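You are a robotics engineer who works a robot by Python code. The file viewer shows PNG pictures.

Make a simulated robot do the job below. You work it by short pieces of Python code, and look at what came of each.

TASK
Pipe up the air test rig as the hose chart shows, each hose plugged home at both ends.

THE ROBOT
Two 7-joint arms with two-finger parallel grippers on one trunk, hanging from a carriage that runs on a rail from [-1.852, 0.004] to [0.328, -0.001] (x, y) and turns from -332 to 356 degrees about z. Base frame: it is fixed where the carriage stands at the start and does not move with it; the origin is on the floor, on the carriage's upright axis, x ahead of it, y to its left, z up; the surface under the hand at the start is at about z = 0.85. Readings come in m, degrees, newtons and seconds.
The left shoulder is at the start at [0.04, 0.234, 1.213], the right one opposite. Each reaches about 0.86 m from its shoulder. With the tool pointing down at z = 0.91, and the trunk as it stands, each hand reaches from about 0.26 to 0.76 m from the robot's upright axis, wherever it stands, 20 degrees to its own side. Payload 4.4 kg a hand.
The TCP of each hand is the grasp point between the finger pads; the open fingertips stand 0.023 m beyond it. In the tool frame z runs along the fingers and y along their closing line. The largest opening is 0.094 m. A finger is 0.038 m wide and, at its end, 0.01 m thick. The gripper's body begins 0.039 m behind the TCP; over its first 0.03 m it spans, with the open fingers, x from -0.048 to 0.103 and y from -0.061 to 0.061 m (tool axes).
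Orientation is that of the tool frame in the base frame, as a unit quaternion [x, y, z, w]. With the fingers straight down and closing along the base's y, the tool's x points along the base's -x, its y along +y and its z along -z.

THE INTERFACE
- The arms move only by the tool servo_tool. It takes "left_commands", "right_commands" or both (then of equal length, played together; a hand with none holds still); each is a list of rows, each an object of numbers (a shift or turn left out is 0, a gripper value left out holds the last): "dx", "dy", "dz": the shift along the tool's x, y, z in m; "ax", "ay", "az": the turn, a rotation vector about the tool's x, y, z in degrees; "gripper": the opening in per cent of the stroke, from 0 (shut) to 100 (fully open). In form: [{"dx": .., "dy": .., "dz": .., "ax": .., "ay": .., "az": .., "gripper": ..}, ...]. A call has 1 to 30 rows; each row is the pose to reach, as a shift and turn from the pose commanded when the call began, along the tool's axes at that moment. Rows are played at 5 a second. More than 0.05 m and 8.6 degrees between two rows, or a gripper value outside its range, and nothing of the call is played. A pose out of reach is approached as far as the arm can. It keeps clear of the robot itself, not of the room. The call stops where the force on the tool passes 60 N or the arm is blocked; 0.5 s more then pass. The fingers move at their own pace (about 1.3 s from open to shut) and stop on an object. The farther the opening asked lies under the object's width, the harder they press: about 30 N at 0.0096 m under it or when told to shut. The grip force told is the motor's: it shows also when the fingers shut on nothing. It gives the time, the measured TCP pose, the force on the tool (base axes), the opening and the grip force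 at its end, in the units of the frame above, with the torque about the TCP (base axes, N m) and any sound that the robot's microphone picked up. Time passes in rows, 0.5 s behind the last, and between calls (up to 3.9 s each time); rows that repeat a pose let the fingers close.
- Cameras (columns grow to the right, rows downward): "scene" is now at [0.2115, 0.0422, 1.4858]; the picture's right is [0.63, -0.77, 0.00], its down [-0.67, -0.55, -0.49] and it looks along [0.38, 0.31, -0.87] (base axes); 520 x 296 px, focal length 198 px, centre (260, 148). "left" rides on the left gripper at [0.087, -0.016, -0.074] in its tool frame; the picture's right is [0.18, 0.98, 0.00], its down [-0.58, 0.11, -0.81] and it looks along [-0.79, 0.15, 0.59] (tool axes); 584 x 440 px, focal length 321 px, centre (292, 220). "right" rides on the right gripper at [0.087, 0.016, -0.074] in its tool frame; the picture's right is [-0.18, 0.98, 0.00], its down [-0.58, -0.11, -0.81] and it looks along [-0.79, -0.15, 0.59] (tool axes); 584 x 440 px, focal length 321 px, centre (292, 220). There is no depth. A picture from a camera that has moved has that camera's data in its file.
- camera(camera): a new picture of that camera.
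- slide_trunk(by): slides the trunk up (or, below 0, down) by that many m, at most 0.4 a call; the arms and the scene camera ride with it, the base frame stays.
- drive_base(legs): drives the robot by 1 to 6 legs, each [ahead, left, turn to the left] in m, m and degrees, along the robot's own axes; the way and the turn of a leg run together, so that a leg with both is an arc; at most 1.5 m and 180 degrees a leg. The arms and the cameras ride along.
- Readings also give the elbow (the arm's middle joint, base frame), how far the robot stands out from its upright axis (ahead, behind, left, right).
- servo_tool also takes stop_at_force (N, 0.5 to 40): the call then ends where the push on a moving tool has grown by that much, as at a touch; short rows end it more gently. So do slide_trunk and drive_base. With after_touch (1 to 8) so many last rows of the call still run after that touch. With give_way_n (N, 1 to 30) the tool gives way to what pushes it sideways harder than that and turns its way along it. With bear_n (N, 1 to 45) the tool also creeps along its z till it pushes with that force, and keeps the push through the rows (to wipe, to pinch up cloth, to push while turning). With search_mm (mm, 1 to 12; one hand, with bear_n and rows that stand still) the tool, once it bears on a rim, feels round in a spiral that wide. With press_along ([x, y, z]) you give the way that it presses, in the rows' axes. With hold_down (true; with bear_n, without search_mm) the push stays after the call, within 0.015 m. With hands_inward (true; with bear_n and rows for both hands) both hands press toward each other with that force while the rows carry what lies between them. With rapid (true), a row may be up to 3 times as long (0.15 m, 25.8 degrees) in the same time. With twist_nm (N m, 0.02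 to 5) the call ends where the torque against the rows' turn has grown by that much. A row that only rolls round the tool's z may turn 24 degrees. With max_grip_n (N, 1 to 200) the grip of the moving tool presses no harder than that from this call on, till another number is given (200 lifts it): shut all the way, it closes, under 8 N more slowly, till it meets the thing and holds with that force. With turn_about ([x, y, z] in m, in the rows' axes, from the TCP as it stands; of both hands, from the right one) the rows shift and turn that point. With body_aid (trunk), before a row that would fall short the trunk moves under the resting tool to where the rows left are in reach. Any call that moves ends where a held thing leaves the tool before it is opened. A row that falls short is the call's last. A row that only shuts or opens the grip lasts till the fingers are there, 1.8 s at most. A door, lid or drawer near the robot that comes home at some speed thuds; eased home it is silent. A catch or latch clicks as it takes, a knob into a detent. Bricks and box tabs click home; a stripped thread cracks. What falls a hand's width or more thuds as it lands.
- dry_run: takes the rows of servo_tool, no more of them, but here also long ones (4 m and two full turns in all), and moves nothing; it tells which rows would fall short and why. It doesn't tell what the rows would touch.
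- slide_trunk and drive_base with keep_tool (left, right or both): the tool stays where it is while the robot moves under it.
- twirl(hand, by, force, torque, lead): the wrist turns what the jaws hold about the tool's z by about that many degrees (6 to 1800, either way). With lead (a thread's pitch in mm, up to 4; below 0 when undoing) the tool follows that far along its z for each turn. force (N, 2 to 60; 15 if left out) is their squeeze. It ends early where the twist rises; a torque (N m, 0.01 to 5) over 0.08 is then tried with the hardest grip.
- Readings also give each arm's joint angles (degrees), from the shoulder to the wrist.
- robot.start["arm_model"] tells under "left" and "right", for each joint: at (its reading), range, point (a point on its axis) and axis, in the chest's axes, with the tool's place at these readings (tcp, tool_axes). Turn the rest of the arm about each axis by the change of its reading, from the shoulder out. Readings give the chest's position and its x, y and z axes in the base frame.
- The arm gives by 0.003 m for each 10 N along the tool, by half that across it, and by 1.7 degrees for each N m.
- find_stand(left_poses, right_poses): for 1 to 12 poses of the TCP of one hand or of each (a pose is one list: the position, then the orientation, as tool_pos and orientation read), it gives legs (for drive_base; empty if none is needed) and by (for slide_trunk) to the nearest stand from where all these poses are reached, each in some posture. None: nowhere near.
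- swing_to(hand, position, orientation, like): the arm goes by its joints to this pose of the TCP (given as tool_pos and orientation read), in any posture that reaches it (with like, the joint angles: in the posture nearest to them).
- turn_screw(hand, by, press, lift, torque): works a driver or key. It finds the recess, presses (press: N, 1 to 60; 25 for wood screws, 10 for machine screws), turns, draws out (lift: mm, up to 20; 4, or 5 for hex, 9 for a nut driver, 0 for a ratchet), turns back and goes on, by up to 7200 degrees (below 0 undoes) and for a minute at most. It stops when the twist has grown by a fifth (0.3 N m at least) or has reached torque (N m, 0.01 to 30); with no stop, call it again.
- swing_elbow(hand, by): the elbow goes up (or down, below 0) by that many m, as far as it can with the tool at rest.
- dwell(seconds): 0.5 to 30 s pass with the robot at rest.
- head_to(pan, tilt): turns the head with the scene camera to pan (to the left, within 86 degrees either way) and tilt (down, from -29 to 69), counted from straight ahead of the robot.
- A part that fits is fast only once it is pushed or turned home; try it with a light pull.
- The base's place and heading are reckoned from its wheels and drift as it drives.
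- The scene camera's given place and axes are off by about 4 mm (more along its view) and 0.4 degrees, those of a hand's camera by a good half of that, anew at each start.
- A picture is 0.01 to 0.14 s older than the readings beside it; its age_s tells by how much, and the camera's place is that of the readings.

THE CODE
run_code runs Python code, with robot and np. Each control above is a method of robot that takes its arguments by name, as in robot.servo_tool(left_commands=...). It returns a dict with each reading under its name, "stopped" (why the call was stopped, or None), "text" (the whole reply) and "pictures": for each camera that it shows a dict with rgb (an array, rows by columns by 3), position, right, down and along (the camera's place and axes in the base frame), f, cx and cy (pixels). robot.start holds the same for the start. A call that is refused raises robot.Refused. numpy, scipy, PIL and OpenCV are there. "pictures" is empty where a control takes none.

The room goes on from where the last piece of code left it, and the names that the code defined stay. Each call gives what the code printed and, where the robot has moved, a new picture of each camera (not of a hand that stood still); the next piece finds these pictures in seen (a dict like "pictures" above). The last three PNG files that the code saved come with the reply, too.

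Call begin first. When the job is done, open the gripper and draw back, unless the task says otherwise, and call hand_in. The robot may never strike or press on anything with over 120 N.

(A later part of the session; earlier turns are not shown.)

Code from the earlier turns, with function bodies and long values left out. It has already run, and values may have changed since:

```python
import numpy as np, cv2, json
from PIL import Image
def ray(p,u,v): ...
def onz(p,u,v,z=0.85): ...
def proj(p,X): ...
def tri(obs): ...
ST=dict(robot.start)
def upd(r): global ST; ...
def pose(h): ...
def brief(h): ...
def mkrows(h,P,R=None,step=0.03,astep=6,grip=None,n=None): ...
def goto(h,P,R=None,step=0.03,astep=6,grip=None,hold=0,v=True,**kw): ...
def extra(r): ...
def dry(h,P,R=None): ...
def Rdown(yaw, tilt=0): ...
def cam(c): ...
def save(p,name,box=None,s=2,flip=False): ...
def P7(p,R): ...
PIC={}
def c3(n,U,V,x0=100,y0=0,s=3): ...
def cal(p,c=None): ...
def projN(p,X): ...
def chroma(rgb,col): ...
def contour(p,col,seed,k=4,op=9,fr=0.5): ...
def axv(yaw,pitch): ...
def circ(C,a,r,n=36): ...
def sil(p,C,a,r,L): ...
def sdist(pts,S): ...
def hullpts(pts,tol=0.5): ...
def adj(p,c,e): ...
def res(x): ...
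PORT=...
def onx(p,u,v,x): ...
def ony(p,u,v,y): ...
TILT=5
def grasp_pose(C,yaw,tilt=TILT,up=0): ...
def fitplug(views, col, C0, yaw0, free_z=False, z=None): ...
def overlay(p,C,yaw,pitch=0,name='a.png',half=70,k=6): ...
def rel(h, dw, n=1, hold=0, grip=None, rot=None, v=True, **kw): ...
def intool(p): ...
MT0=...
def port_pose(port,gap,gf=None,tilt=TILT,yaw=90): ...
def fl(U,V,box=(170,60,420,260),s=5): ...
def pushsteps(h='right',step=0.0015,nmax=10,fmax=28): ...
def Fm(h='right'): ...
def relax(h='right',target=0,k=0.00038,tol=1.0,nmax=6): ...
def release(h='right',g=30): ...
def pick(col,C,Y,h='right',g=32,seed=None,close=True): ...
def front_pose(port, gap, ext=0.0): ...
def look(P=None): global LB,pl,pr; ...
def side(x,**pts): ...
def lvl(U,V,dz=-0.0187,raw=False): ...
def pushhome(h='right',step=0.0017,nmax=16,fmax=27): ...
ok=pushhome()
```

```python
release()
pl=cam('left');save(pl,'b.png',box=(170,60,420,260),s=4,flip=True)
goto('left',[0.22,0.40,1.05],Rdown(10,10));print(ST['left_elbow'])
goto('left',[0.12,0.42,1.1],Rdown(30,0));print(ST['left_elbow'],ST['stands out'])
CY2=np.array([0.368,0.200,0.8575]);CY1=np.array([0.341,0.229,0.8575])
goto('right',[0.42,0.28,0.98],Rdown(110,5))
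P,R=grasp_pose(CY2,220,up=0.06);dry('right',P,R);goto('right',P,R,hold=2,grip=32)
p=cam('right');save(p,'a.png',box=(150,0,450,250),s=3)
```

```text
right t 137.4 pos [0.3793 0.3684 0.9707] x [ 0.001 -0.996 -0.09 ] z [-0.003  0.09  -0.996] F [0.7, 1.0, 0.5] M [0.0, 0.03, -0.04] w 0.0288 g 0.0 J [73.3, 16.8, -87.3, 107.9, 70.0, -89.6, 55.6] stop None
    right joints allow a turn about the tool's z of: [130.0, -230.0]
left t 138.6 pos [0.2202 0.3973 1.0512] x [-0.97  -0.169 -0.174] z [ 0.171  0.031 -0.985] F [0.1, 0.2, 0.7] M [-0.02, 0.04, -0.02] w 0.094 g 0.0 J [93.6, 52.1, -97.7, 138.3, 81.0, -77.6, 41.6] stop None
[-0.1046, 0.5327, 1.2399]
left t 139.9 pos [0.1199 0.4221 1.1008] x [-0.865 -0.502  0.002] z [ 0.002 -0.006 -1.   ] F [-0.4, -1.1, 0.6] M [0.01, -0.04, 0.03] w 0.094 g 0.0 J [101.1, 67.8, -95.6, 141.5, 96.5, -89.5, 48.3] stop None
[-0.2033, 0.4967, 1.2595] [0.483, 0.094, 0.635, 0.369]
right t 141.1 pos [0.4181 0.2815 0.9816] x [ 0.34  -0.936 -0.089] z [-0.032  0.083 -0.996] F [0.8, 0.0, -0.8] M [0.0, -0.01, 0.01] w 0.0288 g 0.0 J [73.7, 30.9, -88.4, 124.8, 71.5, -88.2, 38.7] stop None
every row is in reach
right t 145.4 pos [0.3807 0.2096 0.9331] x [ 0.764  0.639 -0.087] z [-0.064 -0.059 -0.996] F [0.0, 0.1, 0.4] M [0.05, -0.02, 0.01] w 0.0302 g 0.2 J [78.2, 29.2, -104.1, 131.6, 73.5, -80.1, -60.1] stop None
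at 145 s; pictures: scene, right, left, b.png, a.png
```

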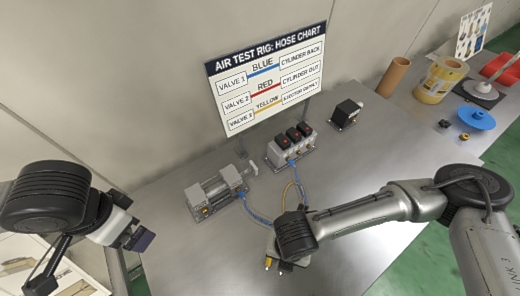

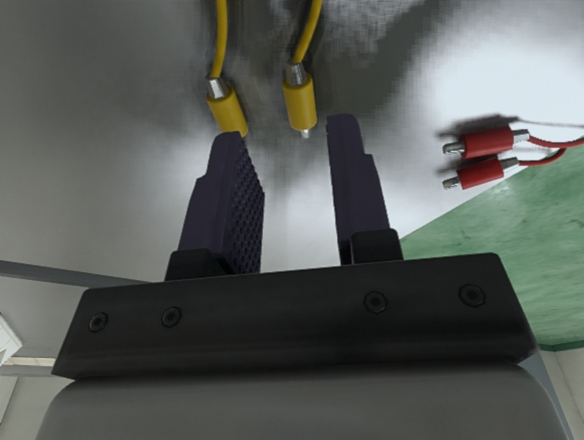

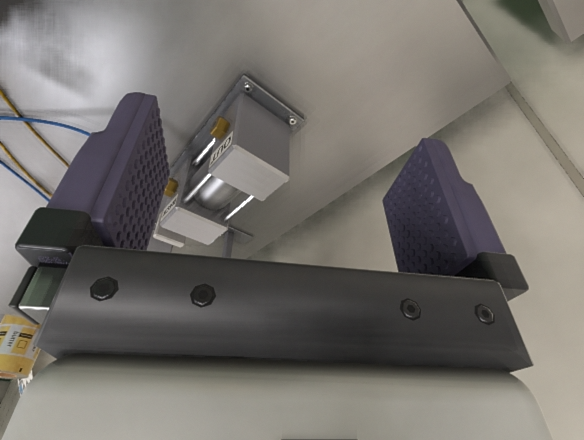

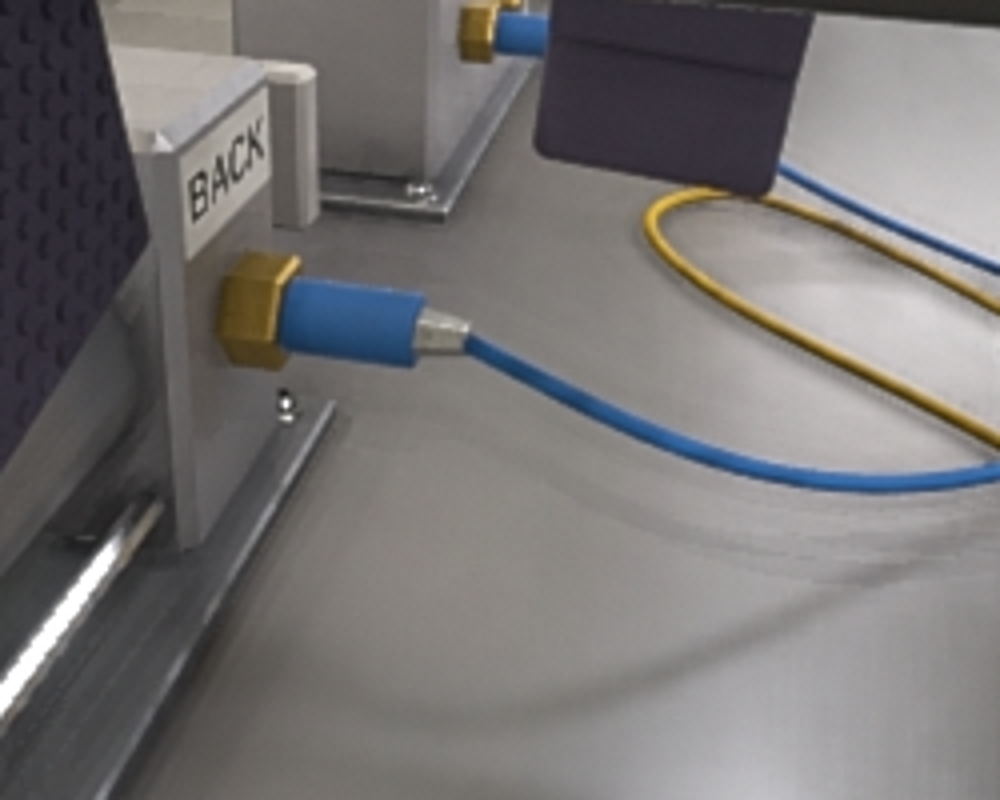

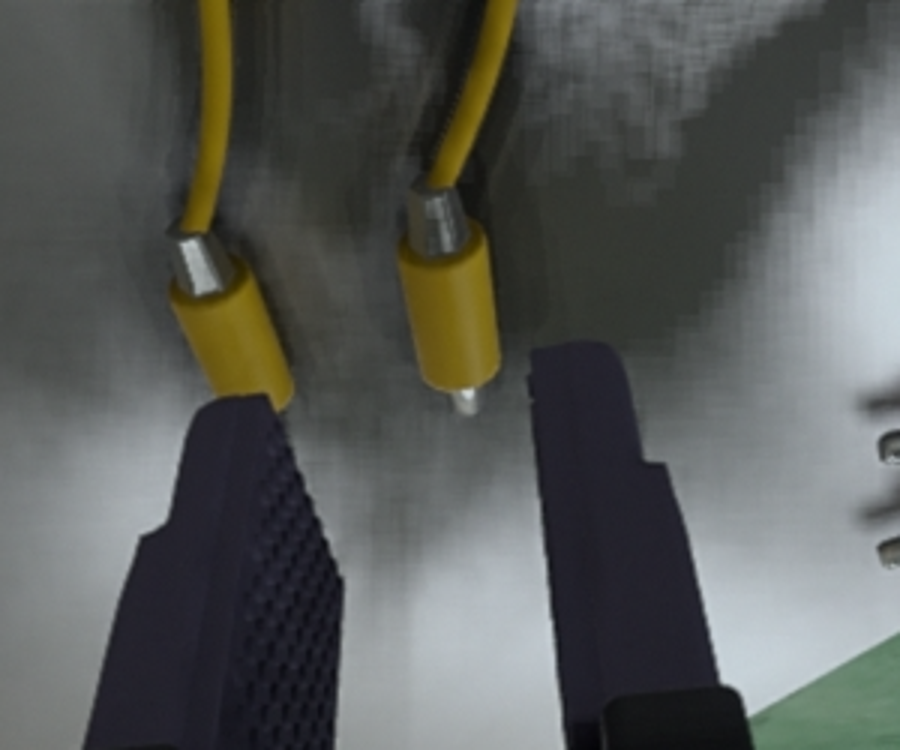

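```python
PIC['y1']=p
CY2,YY2=pick('yellow',CY2,220,seed=(300,103))
```

```text
fit [0.37   0.1971 0.8575] 218.16045986327205 5.547375364732461
fit [0.3699 0.196  0.8574] 218.822844457812 5.678034700037233
right t 148.1 pos [0.3832 0.2049 0.8773] x [ 0.781  0.619 -0.082] z [-0.062 -0.053 -0.997] F [0.4, -0.6, -0.3] M [0.01, 0.0, 0.0] w 0.0302 g 0.0 J [72.7, 29.3, -108.1, 127.9, 65.5, -77.2, -60.0] stop None
right t 150.3 pos [0.3828 0.2073 0.8735] x [ 0.781  0.619 -0.082] z [-0.062 -0.053 -0.997] F [-1.0, -0.5, 1.0] M [0.01, -0.01, 0.02] w 0.0302 g 0.1 J [72.3, 29.2, -108.4, 127.4, 64.9, -76.9, -60.3] stop stopped in row 8 (right hand): the force on the tool changed by as much as was asked; the commanded pose now lies on the row's line, as far along as the tool got
right t 153.3 pos [0.3837 0.2069 0.9148] x [ 0.781  0.619 -0.082] z [-0.062 -0.053 -0.997] F [-0.3, -0.2, 0.0] M [0.05, 0.02, -0.01] w 0.0137 g 29.8 J [76.0, 29.8, -105.3, 131.0, 70.1, -79.6, -59.0] stop None
    right joints allow a turn about the tool's z of: [250.0, -120.0]
at 153 s; pictures: scene, right, b.png, a.png
```

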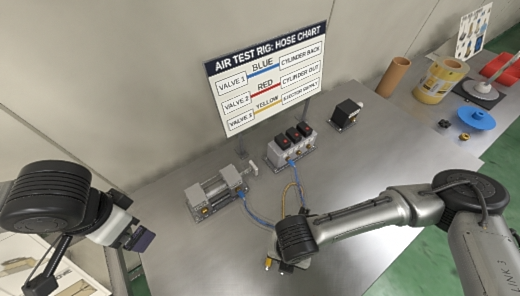

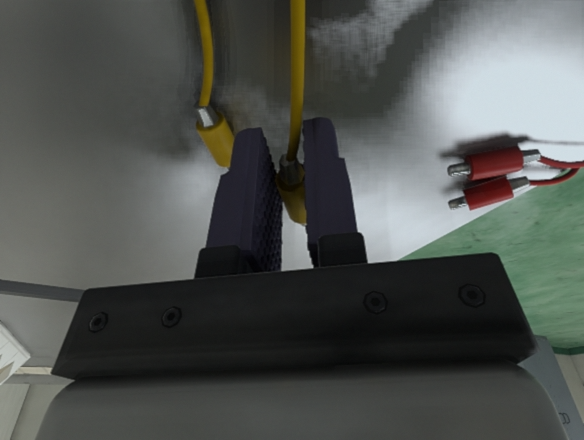

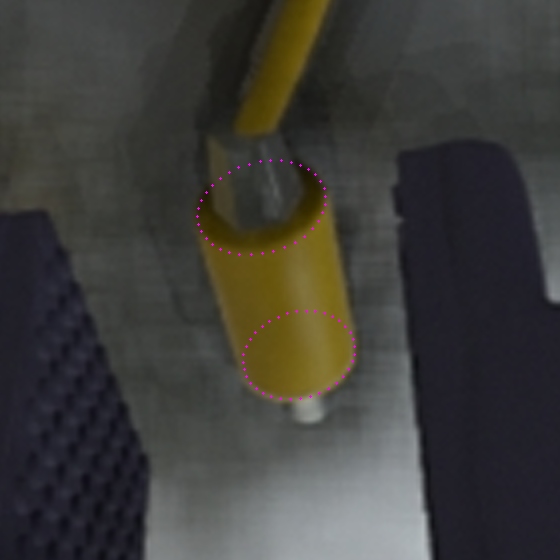

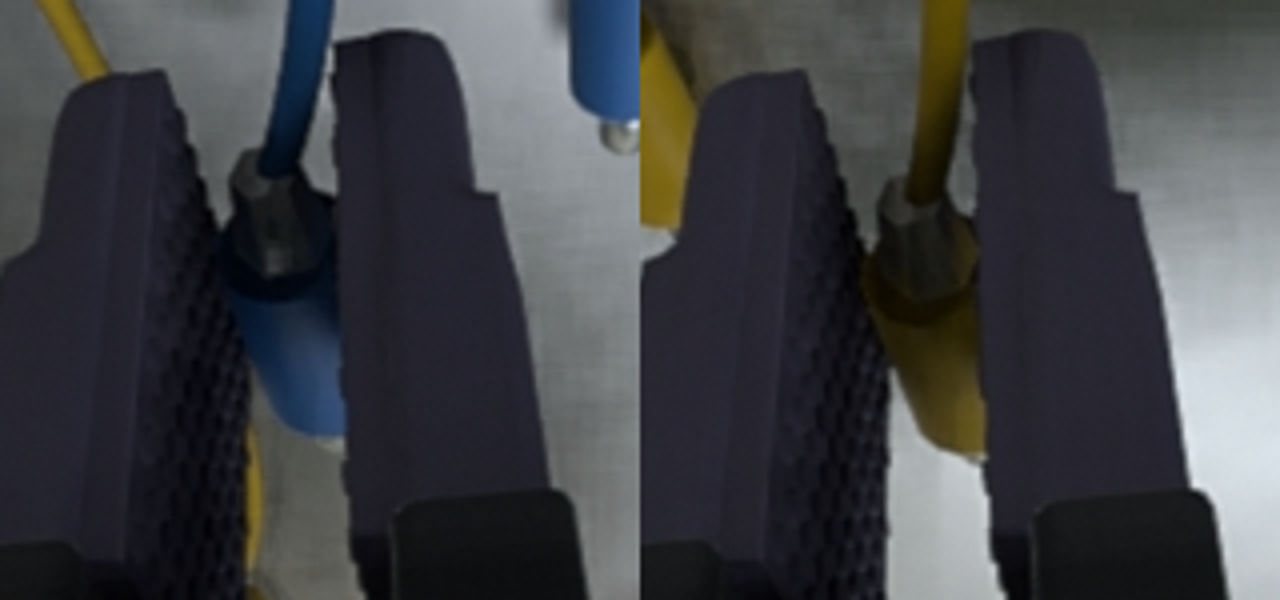

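```python
goto('right',[0.42,0.16,0.915],Rdown(222,5),step=0.015)
goto('right',[0.52,0.145,0.90],Rdown(222,5),step=0.015)
goto('right',[0.52,0.145,0.879],Rdown(222,5),step=0.01,hold=1)
rel('right',[0,0,-0.008],n=10,stop_at_force=3)
rel('right',[0,0,0.0003],v=False);rel('right',[0,0,0],grip=32,hold=2,v=False)
rel('right',[0,0,0.06],n=4,hold=1)
p=cam('right');save(p,'b.png',box=(150,0,450,250),s=2)
P,R=grasp_pose(CY1,220,up=0.06);goto('right',P,R,hold=2,grip=32)
p=cam('right');save(p,'a.png',box=(150,0,450,250),s=3)
```

```text
right t 154.5 pos [0.4216 0.1583 0.9142] x [ 0.74   0.666 -0.088] z [-0.068 -0.056 -0.996] F [-0.1, -0.7, 0.1] M [0.02, -0.02, 0.03] w 0.0137 g 29.3 J [76.4, 40.1, -108.1, 137.7, 67.4, -78.1, -65.8] stop None
right t 156.4 pos [0.5191 0.1465 0.8997] x [ 0.741  0.666 -0.086] z [-0.06  -0.061 -0.996] F [-0.3, -0.3, -0.4] M [0.02, 0.0, 0.02] w 0.0137 g 30.3 J [78.4, 54.8, -109.9, 131.9, 69.7, -73.2, -85.9] stop None
right t 157.3 pos [0.5188 0.1432 0.8801] x [ 0.74   0.666 -0.088] z [-0.068 -0.056 -0.996] F [0.2, 0.0, -0.1] M [0.0, 0.03, -0.02] w 0.0137 g 29.8 J [77.4, 54.3, -112.2, 130.4, 67.6, -70.6, -86.1] stop None
right t 159.5 pos [0.5204 0.1442 0.8755] x [ 0.74   0.666 -0.088] z [-0.068 -0.056 -0.996] F [-0.1, -0.2, 0.1] M [0.0, 0.02, -0.01] w 0.0137 g 30.4 J [76.8, 54.1, -112.3, 129.8, 67.1, -70.2, -86.2] stop stopped in row 9 (right hand): the force on the tool changed by as much as was asked; the commanded pose now lies on the row's line, as far along as the tool got
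    right joints allow a turn about the tool's z of: [270.0, -90.0] / stopped in row 9 (right hand): the force on the tool changed by as much as was asked; the commanded pose now lies on the row's line, as far along as the tool got
right t 162.3 pos [0.5196 0.1457 0.9361] x [ 0.741  0.665 -0.09 ] z [-0.07  -0.057 -0.996] F [0.7, 0.0, -0.6] M [-0.02, 0.0, 0.01] w 0.0296 g 0.0 J [82.9, 56.5, -108.4, 135.0, 74.8, -75.4, -86.2] stop None
    right joints allow a turn about the tool's z of: [260.0, -90.0]
right t 164.3 pos [0.3519 0.2377 0.9329] x [ 0.761  0.642 -0.089] z [-0.065 -0.06  -0.996] F [-0.2, 0.7, 0.1] M [0.04, 0.03, 0.01] w 0.0296 g 0.0 J [78.8, 22.4, -103.1, 127.1, 75.6, -80.2, -58.3] stop None
at 164 s; pictures: scene, right, b.png, a.png
```

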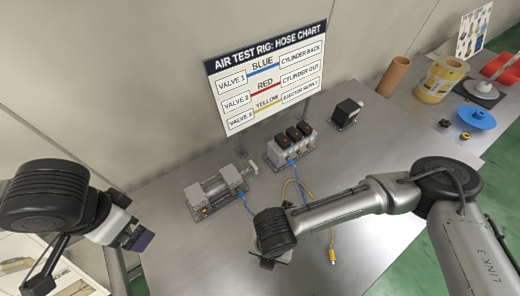

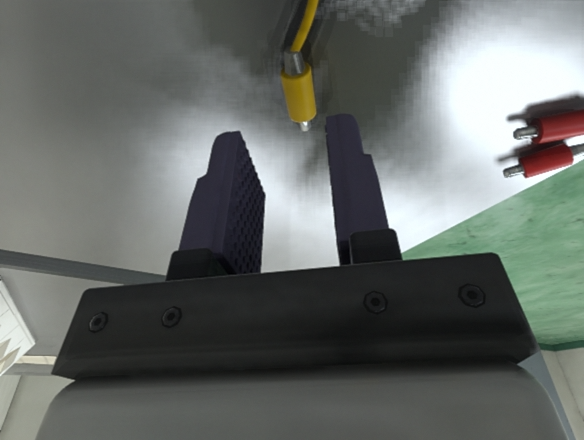

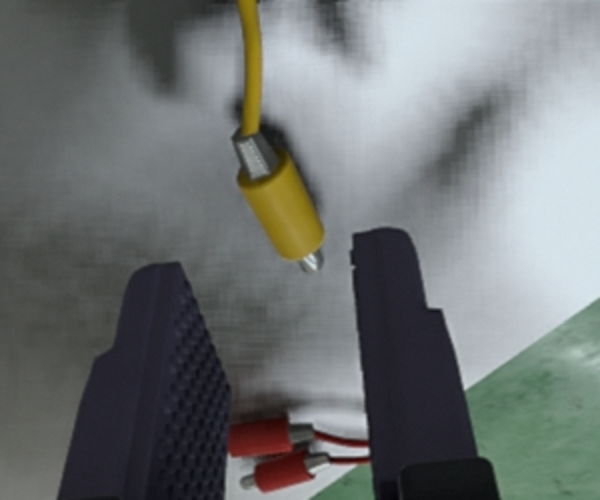

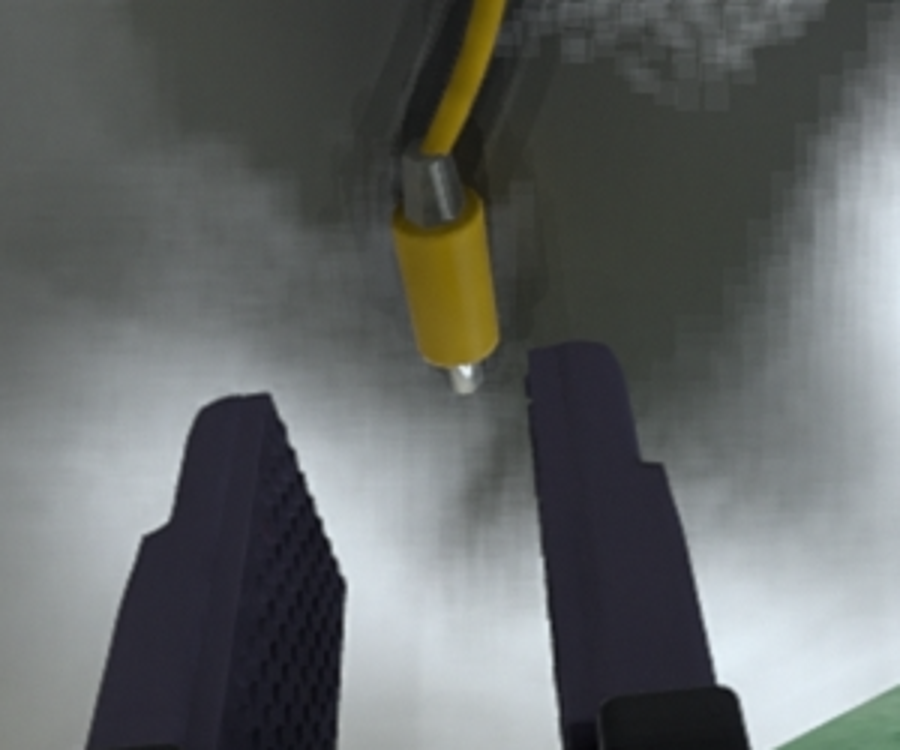

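```python
CY1,YY1=pick('yellow',CY1,220,seed=(298,95))
goto('right',[0.36,0.22,1.02],Rdown(215,5),step=0.015,hold=1)
save(cam('scene'),'c.png',box=(160,80,440,296),s=4)
```

```text
fit [0.3435 0.227  0.8573] 219.05769933145174 3.839728403382134
fit [0.3438 0.2262 0.8573] 219.41039740948295 3.1437036364126527
right t 167.1 pos [0.3557 0.2373 0.8793] x [ 0.771  0.631 -0.087] z [-0.068 -0.054 -0.996] F [0.2, 0.9, -0.5] M [0.01, -0.03, -0.04] w 0.0296 g 0.1 J [73.6, 22.6, -107.1, 122.9, 68.4, -76.8, -59.8] stop None
right t 169.2 pos [0.3559 0.2376 0.8739] x [ 0.771  0.631 -0.087] z [-0.068 -0.054 -0.996] F [-1.3, 0.2, -0.1] M [0.0, 0.0, -0.01] w 0.0296 g 0.1 J [73.2, 22.6, -107.4, 122.6, 68.0, -76.6, -59.9] stop stopped in row 8 (right hand): the force on the tool changed by as much as was asked; the commanded pose now lies on the row's line, as far along as the tool got
right t 172.0 pos [0.3561 0.2374 0.9155] x [ 0.772  0.63  -0.088] z [-0.07  -0.055 -0.996] F [0.6, 0.6, -0.7] M [0.01, 0.01, 0.0] w 0.0134 g 29.7 J [76.8, 23.1, -104.3, 126.1, 72.7, -79.2, -58.6] stop None
    right joints allow a turn about the tool's z of: [240.0, -120.0]
right t 174.0 pos [0.3591 0.2172 1.0192] x [ 0.813  0.576 -0.082] z [-0.067 -0.046 -0.997] F [0.6, 0.4, -0.4] M [0.01, 0.01, 0.0] w 0.0134 g 30.1 J [86.0, 25.5, -94.6, 134.9, 86.6, -85.2, -50.4] stop None
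at 174 s; pictures: scene, right, b.png, a.png, c.png
```

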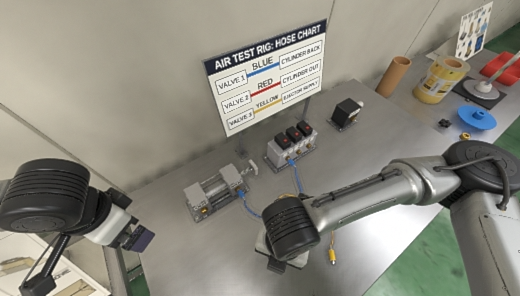

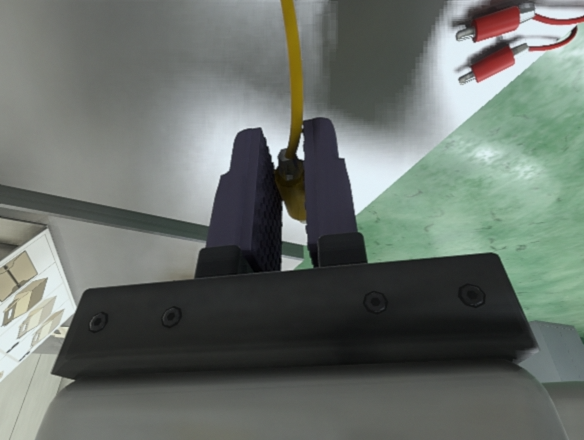

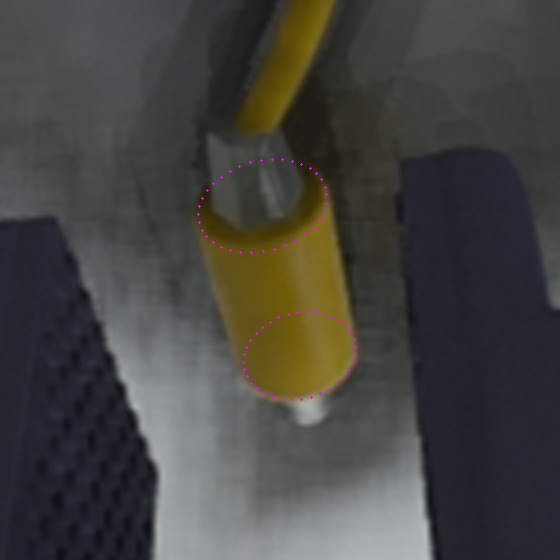

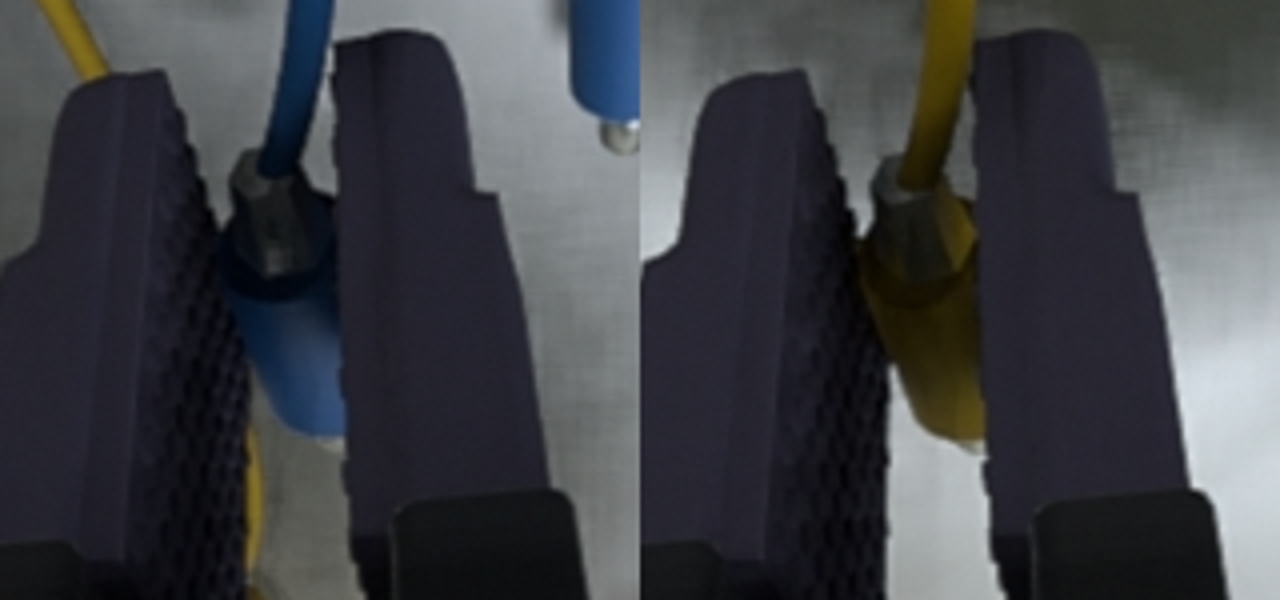

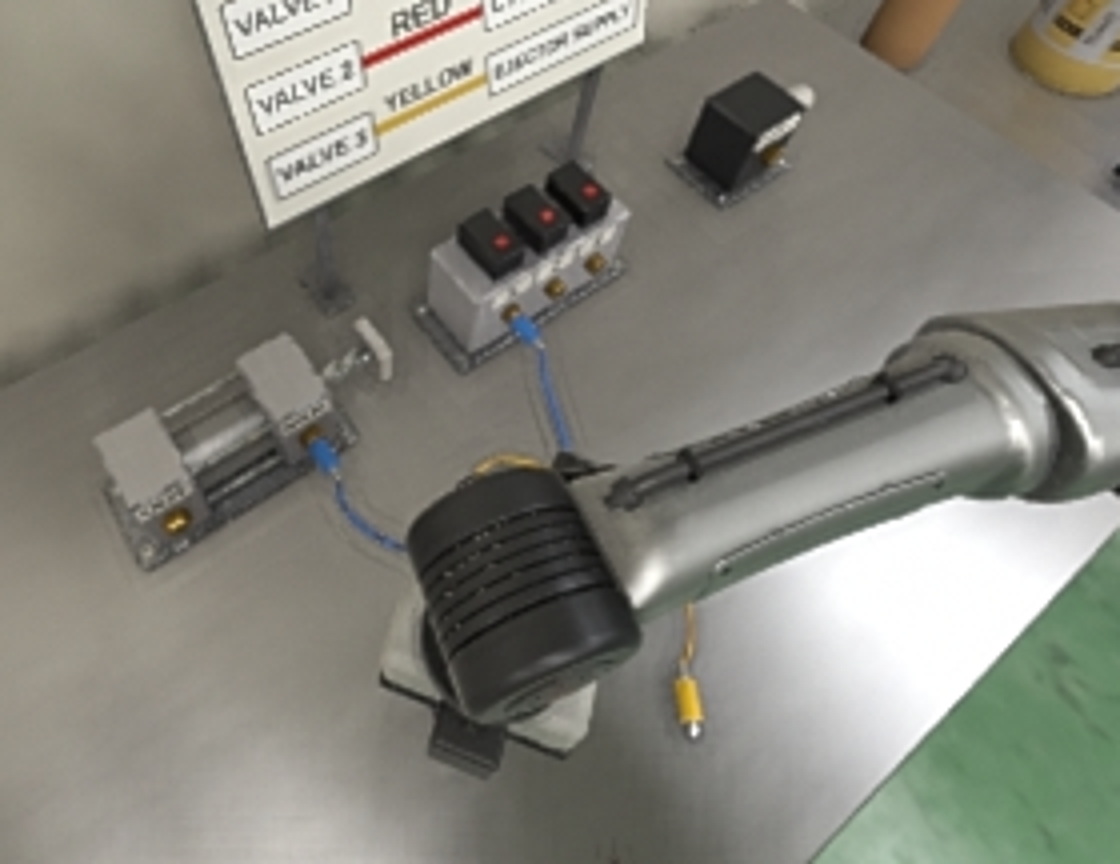

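```python
goto('left',[0.16,0.39,1.08],Rdown(-25,5));print(ST['left_elbow'],ST['stands out'])
save(cam('left'),'b.png',box=(100,0,484,290),s=2.5,flip=True)
goto('right',[0.39,0.23,1.2],Rdown(180,5),step=0.012,hold=1,stop_at_force=6)
save(cam('left'),'a.png',box=(100,0,484,290),s=2.5,flip=True)
```

```text
left t 176.6 pos [0.1604 0.3904 1.0789] x [-0.902  0.422 -0.088] z [ 0.08  -0.038 -0.996] F [-0.9, -0.3, 0.5] M [-0.03, -0.02, 0.01] w 0.094 g 0.1 J [97.0, 60.8, -93.8, 143.0, 93.8, -83.6, 1.5] stop None
[-0.1592, 0.5156, 1.2464] [0.459, 0.094, 0.613, 0.434]
right t 184.4 pos [0.3889 0.2317 1.2006] x [ 0.996  0.002 -0.092] z [-0.092 -0.004 -0.996] F [0.5, -0.2, -0.5] M [-0.01, 0.02, -0.01] w 0.0134 g 29.9 J [104.1, 30.5, -78.4, 128.7, 113.6, -91.8, -23.8] stop None
at 184 s; pictures: scene, right, left, b.png, a.png
```

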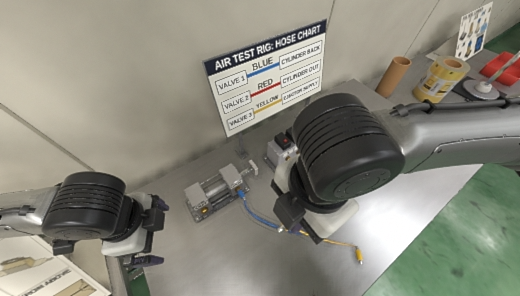

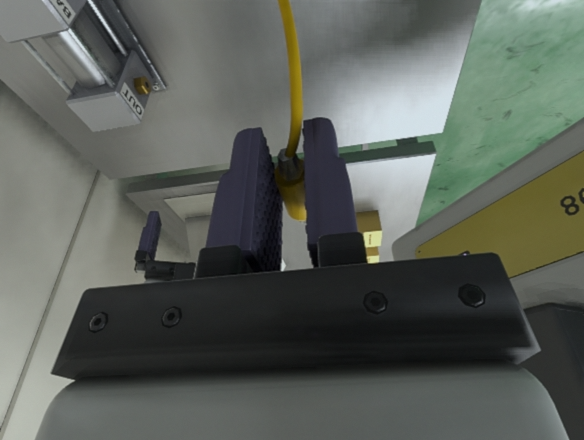

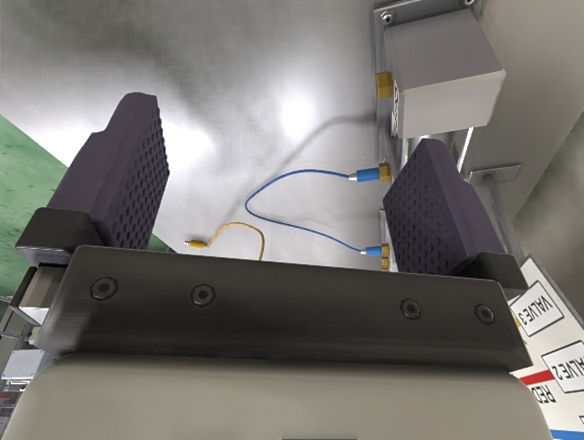

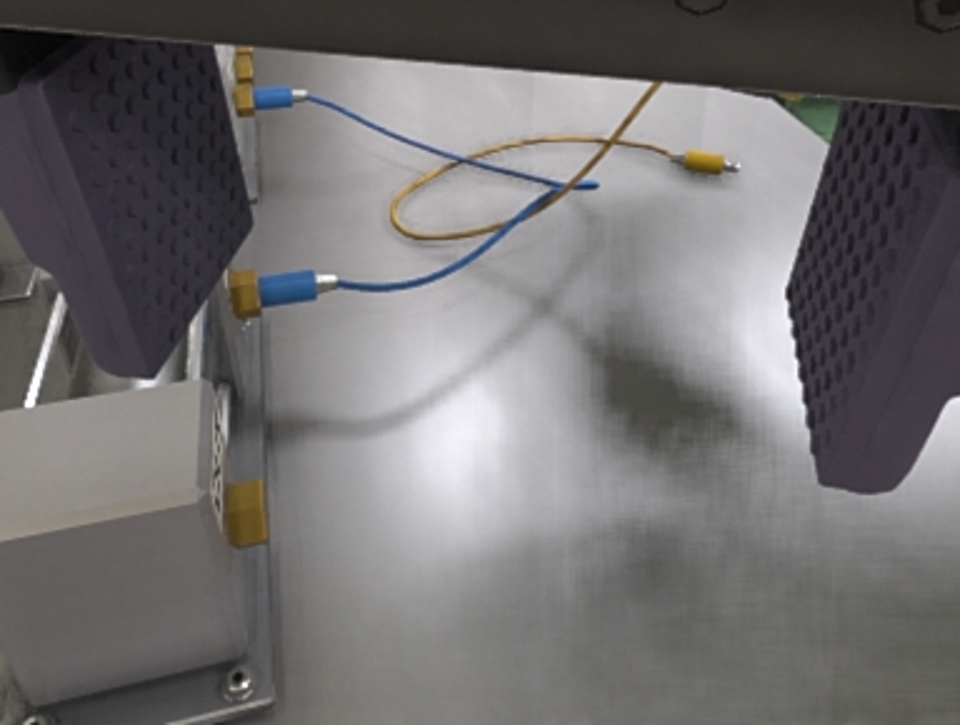

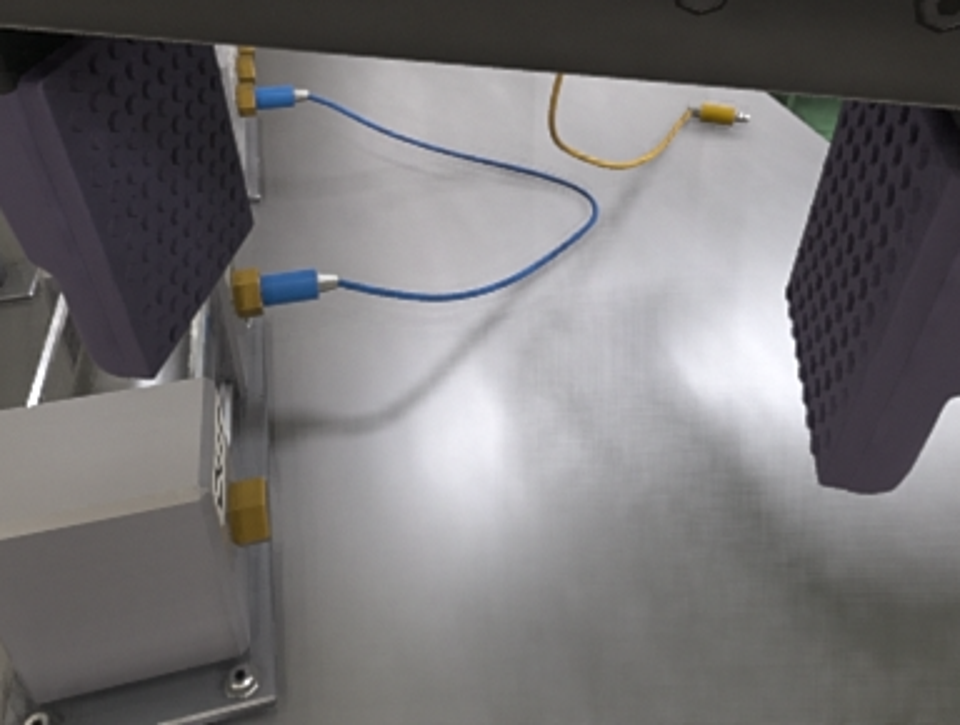

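```python
goto('right',[0.60,0.30,1.15],Rdown(130,5),step=0.015,hold=1)
hd=np.radians(ST['robot x, y, heading'][2]);dx=0.165
r=upd(robot.drive_base(legs=[[float(dx*np.cos(hd)),float(-dx*np.sin(hd)),0]]));print(r['text'])
r=upd(robot.head_to(pan=-22,tilt=58))
save(cam('scene'),'a.png',s=3)
```

```text
right t 188.0 pos [0.602  0.3005 1.1514] x [ 0.638 -0.766 -0.085] z [-0.053  0.067 -0.996] F [-0.3, 0.3, -0.2] M [0.03, -0.01, 0.01] w 0.0135 g 29.9 J [99.5, 46.1, -87.9, 107.0, 99.9, -91.7, -12.8] stop None
time_s: 190.1
left_tool_pos: [0.3251, 0.389, 1.0785]
left_orientation: [0.218, 0.975, -0.01, 0.043]
left_wrist_force: [-0.1, -0.1, 0.2]
left_moment: [0.03, 0.03, 0.01]
left_gripper_width: 0.094
left_grasp_force: 0.0
left_joint angles: [96.8, 60.7, -94.0, 143.1, 93.5, -83.5, 1.7]
left_elbow: [0.0082, 0.5182, 1.2499]
right_tool_pos: [0.7648, 0.2991, 1.151]
right_orientation: [0.904, -0.425, -0.038, -0.02]
right_wrist_force: [0.1, 0.0, 1.1]
right_moment: [-0.01, -0.03, 0.0]
right_gripper_width: 0.0134
right_grasp_force: 29.3
right_joint angles: [99.4, 46.2, -88.0, 107.1, 99.9, -91.7, -12.8]
right_elbow: [0.8946, -0.0126, 1.2721]
trunk travel left (down, up): [-0.36, 0.41]
robot x, y, heading: [0.315, -0.0013, 55.1]
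stands out: [0.555, 0.094, 0.613, 0.552]
chest position: [0.3137, 0.0, 1.2224]
chest axes: [[0.5689, 0.8224, -0.0002], [-0.8224, 0.5689, 0.0001], [0.0002, 0.0001, 1.0]]
head pan, tilt: [0.1, 55.0]
at 191 s; pictures: scene, right, left, a.png
```

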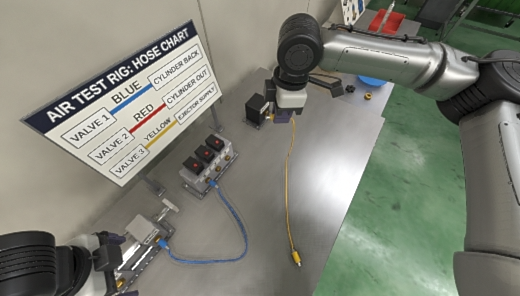

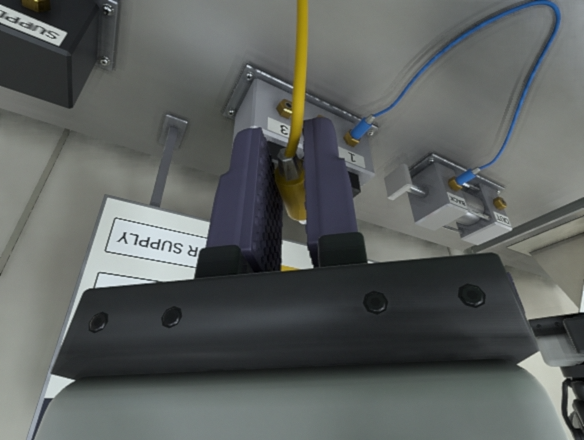

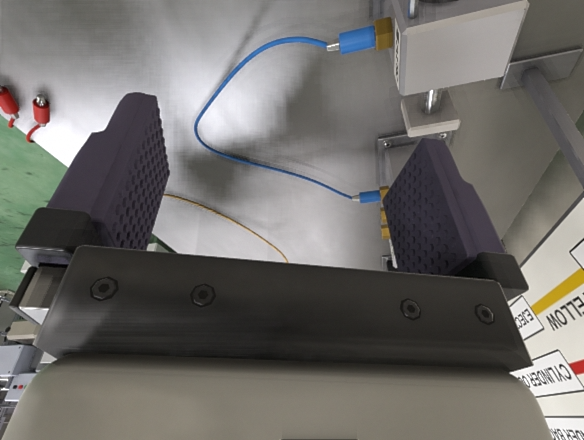

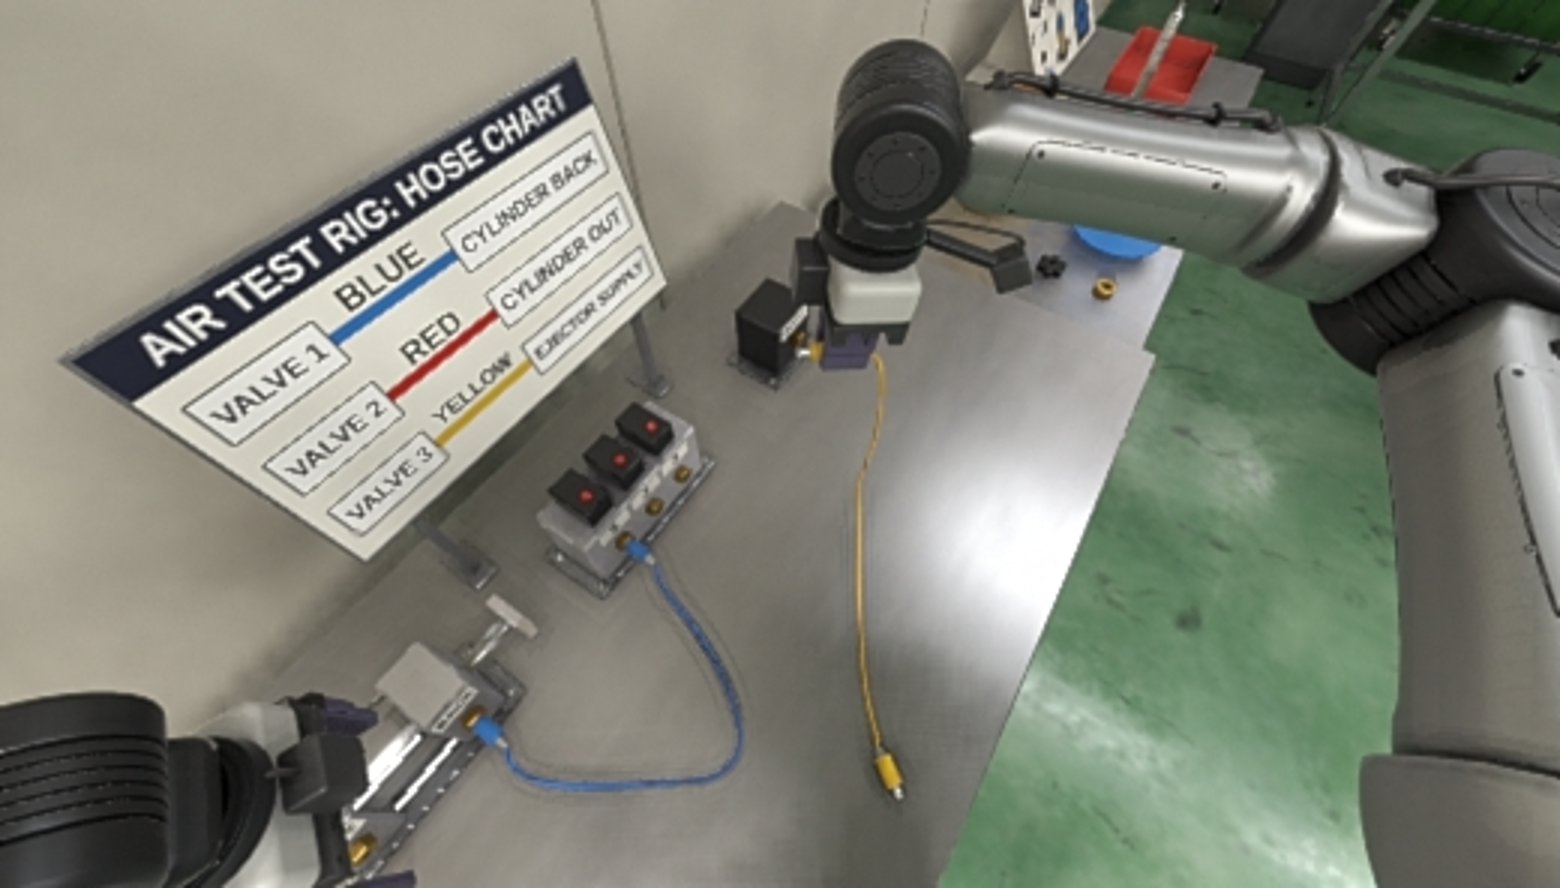

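```python
goto('right',[0.85,0.36,0.98],Rdown(90,5),step=0.015,hold=3)
PIC['e1']=cam('right');save(PIC['e1'],'a.png',box=(50,0,534,270),s=3)
goto('right',[0.965,0.36,0.94],Rdown(90,5),step=0.015,hold=3)
PIC['e2']=cam('right');save(PIC['e2'],'b.png',box=(50,0,534,270),s=3)
```

```text
right t 194.8 pos [0.8498 0.3596 0.9792] x [ 0.004 -0.996 -0.088] z [-0.003  0.088 -0.996] F [0.2, -0.3, -0.2] M [0.01, 0.0, 0.03] w 0.0135 g 29.6 J [84.0, 40.4, -94.1, 86.0, 85.1, -76.9, 11.3] stop None
right t 197.3 pos [0.9653 0.3603 0.9416] x [-0.004 -0.996 -0.092] z [ 0.004  0.092 -0.996] F [0.4, 0.2, -0.2] M [0.01, 0.03, -0.02] w 0.0134 g 30.3 J [79.8, 37.7, -92.6, 61.1, 87.9, -73.3, -10.7] stop None
at 197 s; pictures: scene, right, a.png, b.png
```

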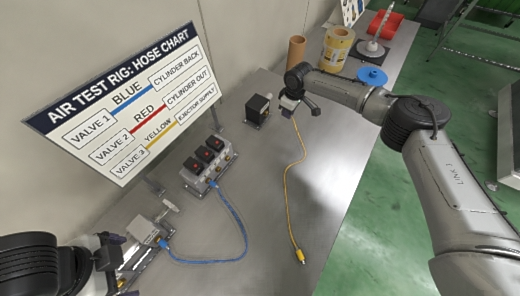

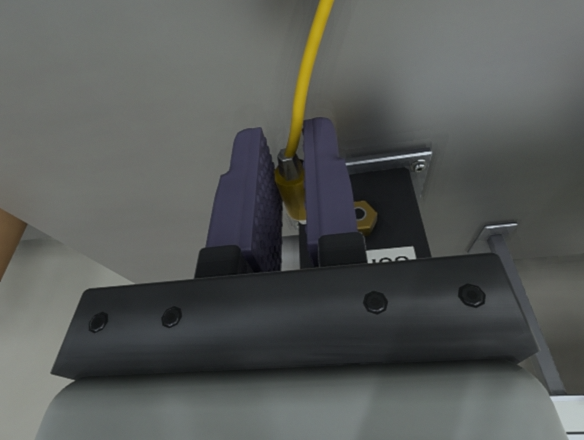

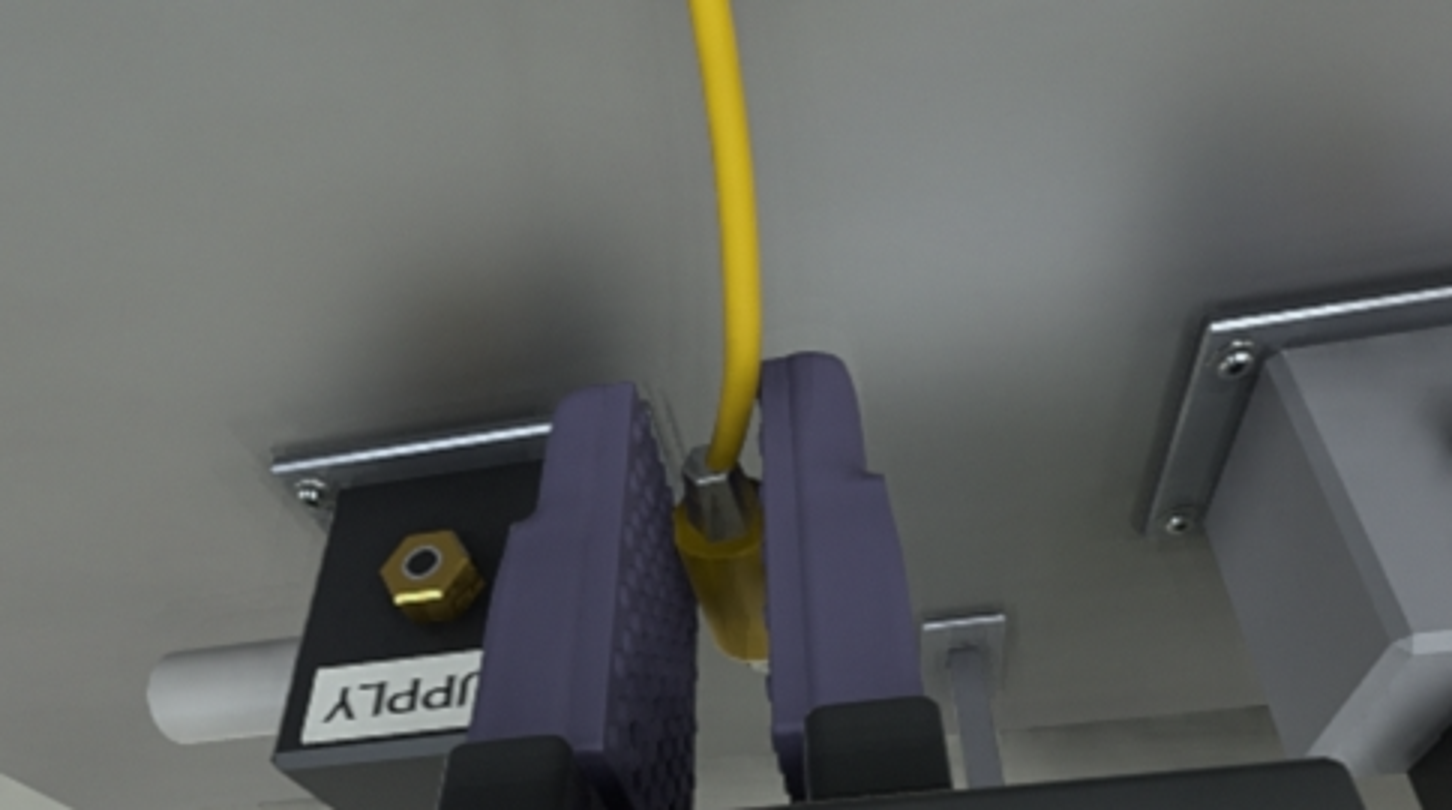

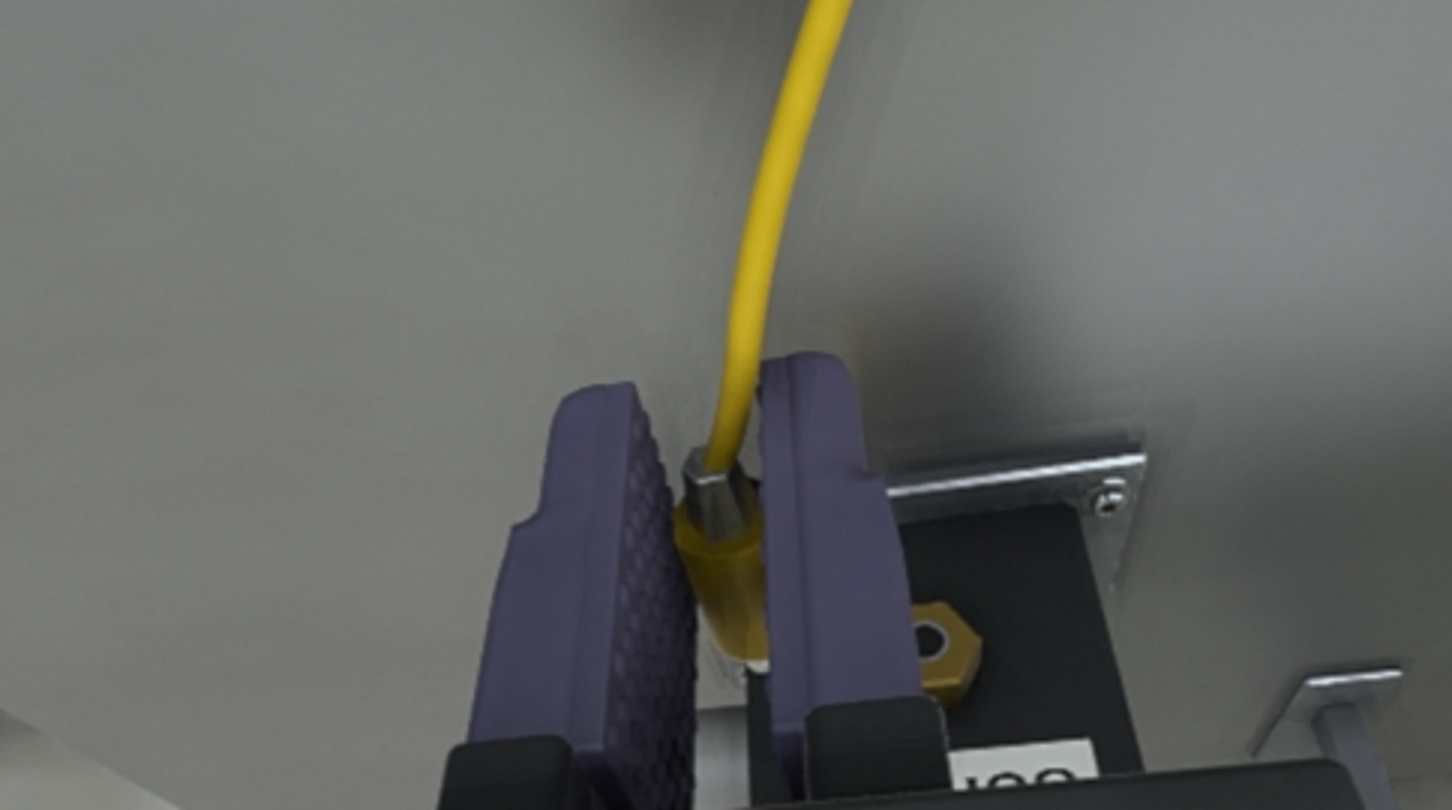

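```python
E1=(cal(PIC['e1']),50+421/3,562/3);E2=(cal(PIC['e2']),50+928/3,641/3)
X,e=tri([E1,E2]);print(X,e,onz(*E1,z=0.8993),onz(*E2,z=0.8993))
print('screw s2 now',onz(cal(PIC['e1']),50+1236/3,358/3,0.8576),'was 0.7343 0.452')
PORT['ej']=np.array([X[0],(onz(*E1,z=0.8993)[1]+onz(*E2,z=0.8993)[1])/2,0.8993]) if abs(X[2]-0.8993)<0.003 else X
P,R=front_pose(PORT['ej'],0.022,0.0005);print(P)
goto('right',P+[0,-0.015,0.005],R,step=0.015,v=False)
goto('right',P,R,step=0.01,hold=2)
Pl=np.array([PORT['ej'][0]-0.112,0.375,0.975])
goto('left',[0.55,0.33,1.06],Rdown(0,15));print(ST['left_elbow'])
dry('left',Pl,Rdown(0,15))
```

```text
[0.9373 0.4356 0.9007] [array([-0., -0.]), array([0. , 0.1])] [0.9383 0.4373 0.8993] [0.9371 0.4378 0.8993]
screw s2 now [0.7346 0.4508 0.8576] was 0.7343 0.452
[0.938  0.3892 0.918 ]
right t 199.4 pos [0.9375 0.3878 0.9185] x [ 0.001 -0.996 -0.085] z [-0.006  0.085 -0.996] F [0.5, -0.4, -0.2] M [-0.02, -0.01, 0.03] w 0.0134 g 30.0 J [78.9, 32.6, -94.4, 58.0, 88.5, -71.5, -9.1] stop None
left t 201.6 pos [0.5493 0.3295 1.0588] x [-0.966 -0.001 -0.258] z [ 0.258 -0.004 -0.966] F [-0.5, 0.1, 0.0] M [0.0, 0.0, 0.01] w 0.094 g 0.1 J [92.4, 23.6, -92.9, 121.6, 80.7, -76.2, 44.0] stop None
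[0.2475, 0.5295, 1.2293]
every row is in reach
at 202 s; pictures: scene, right, left
```

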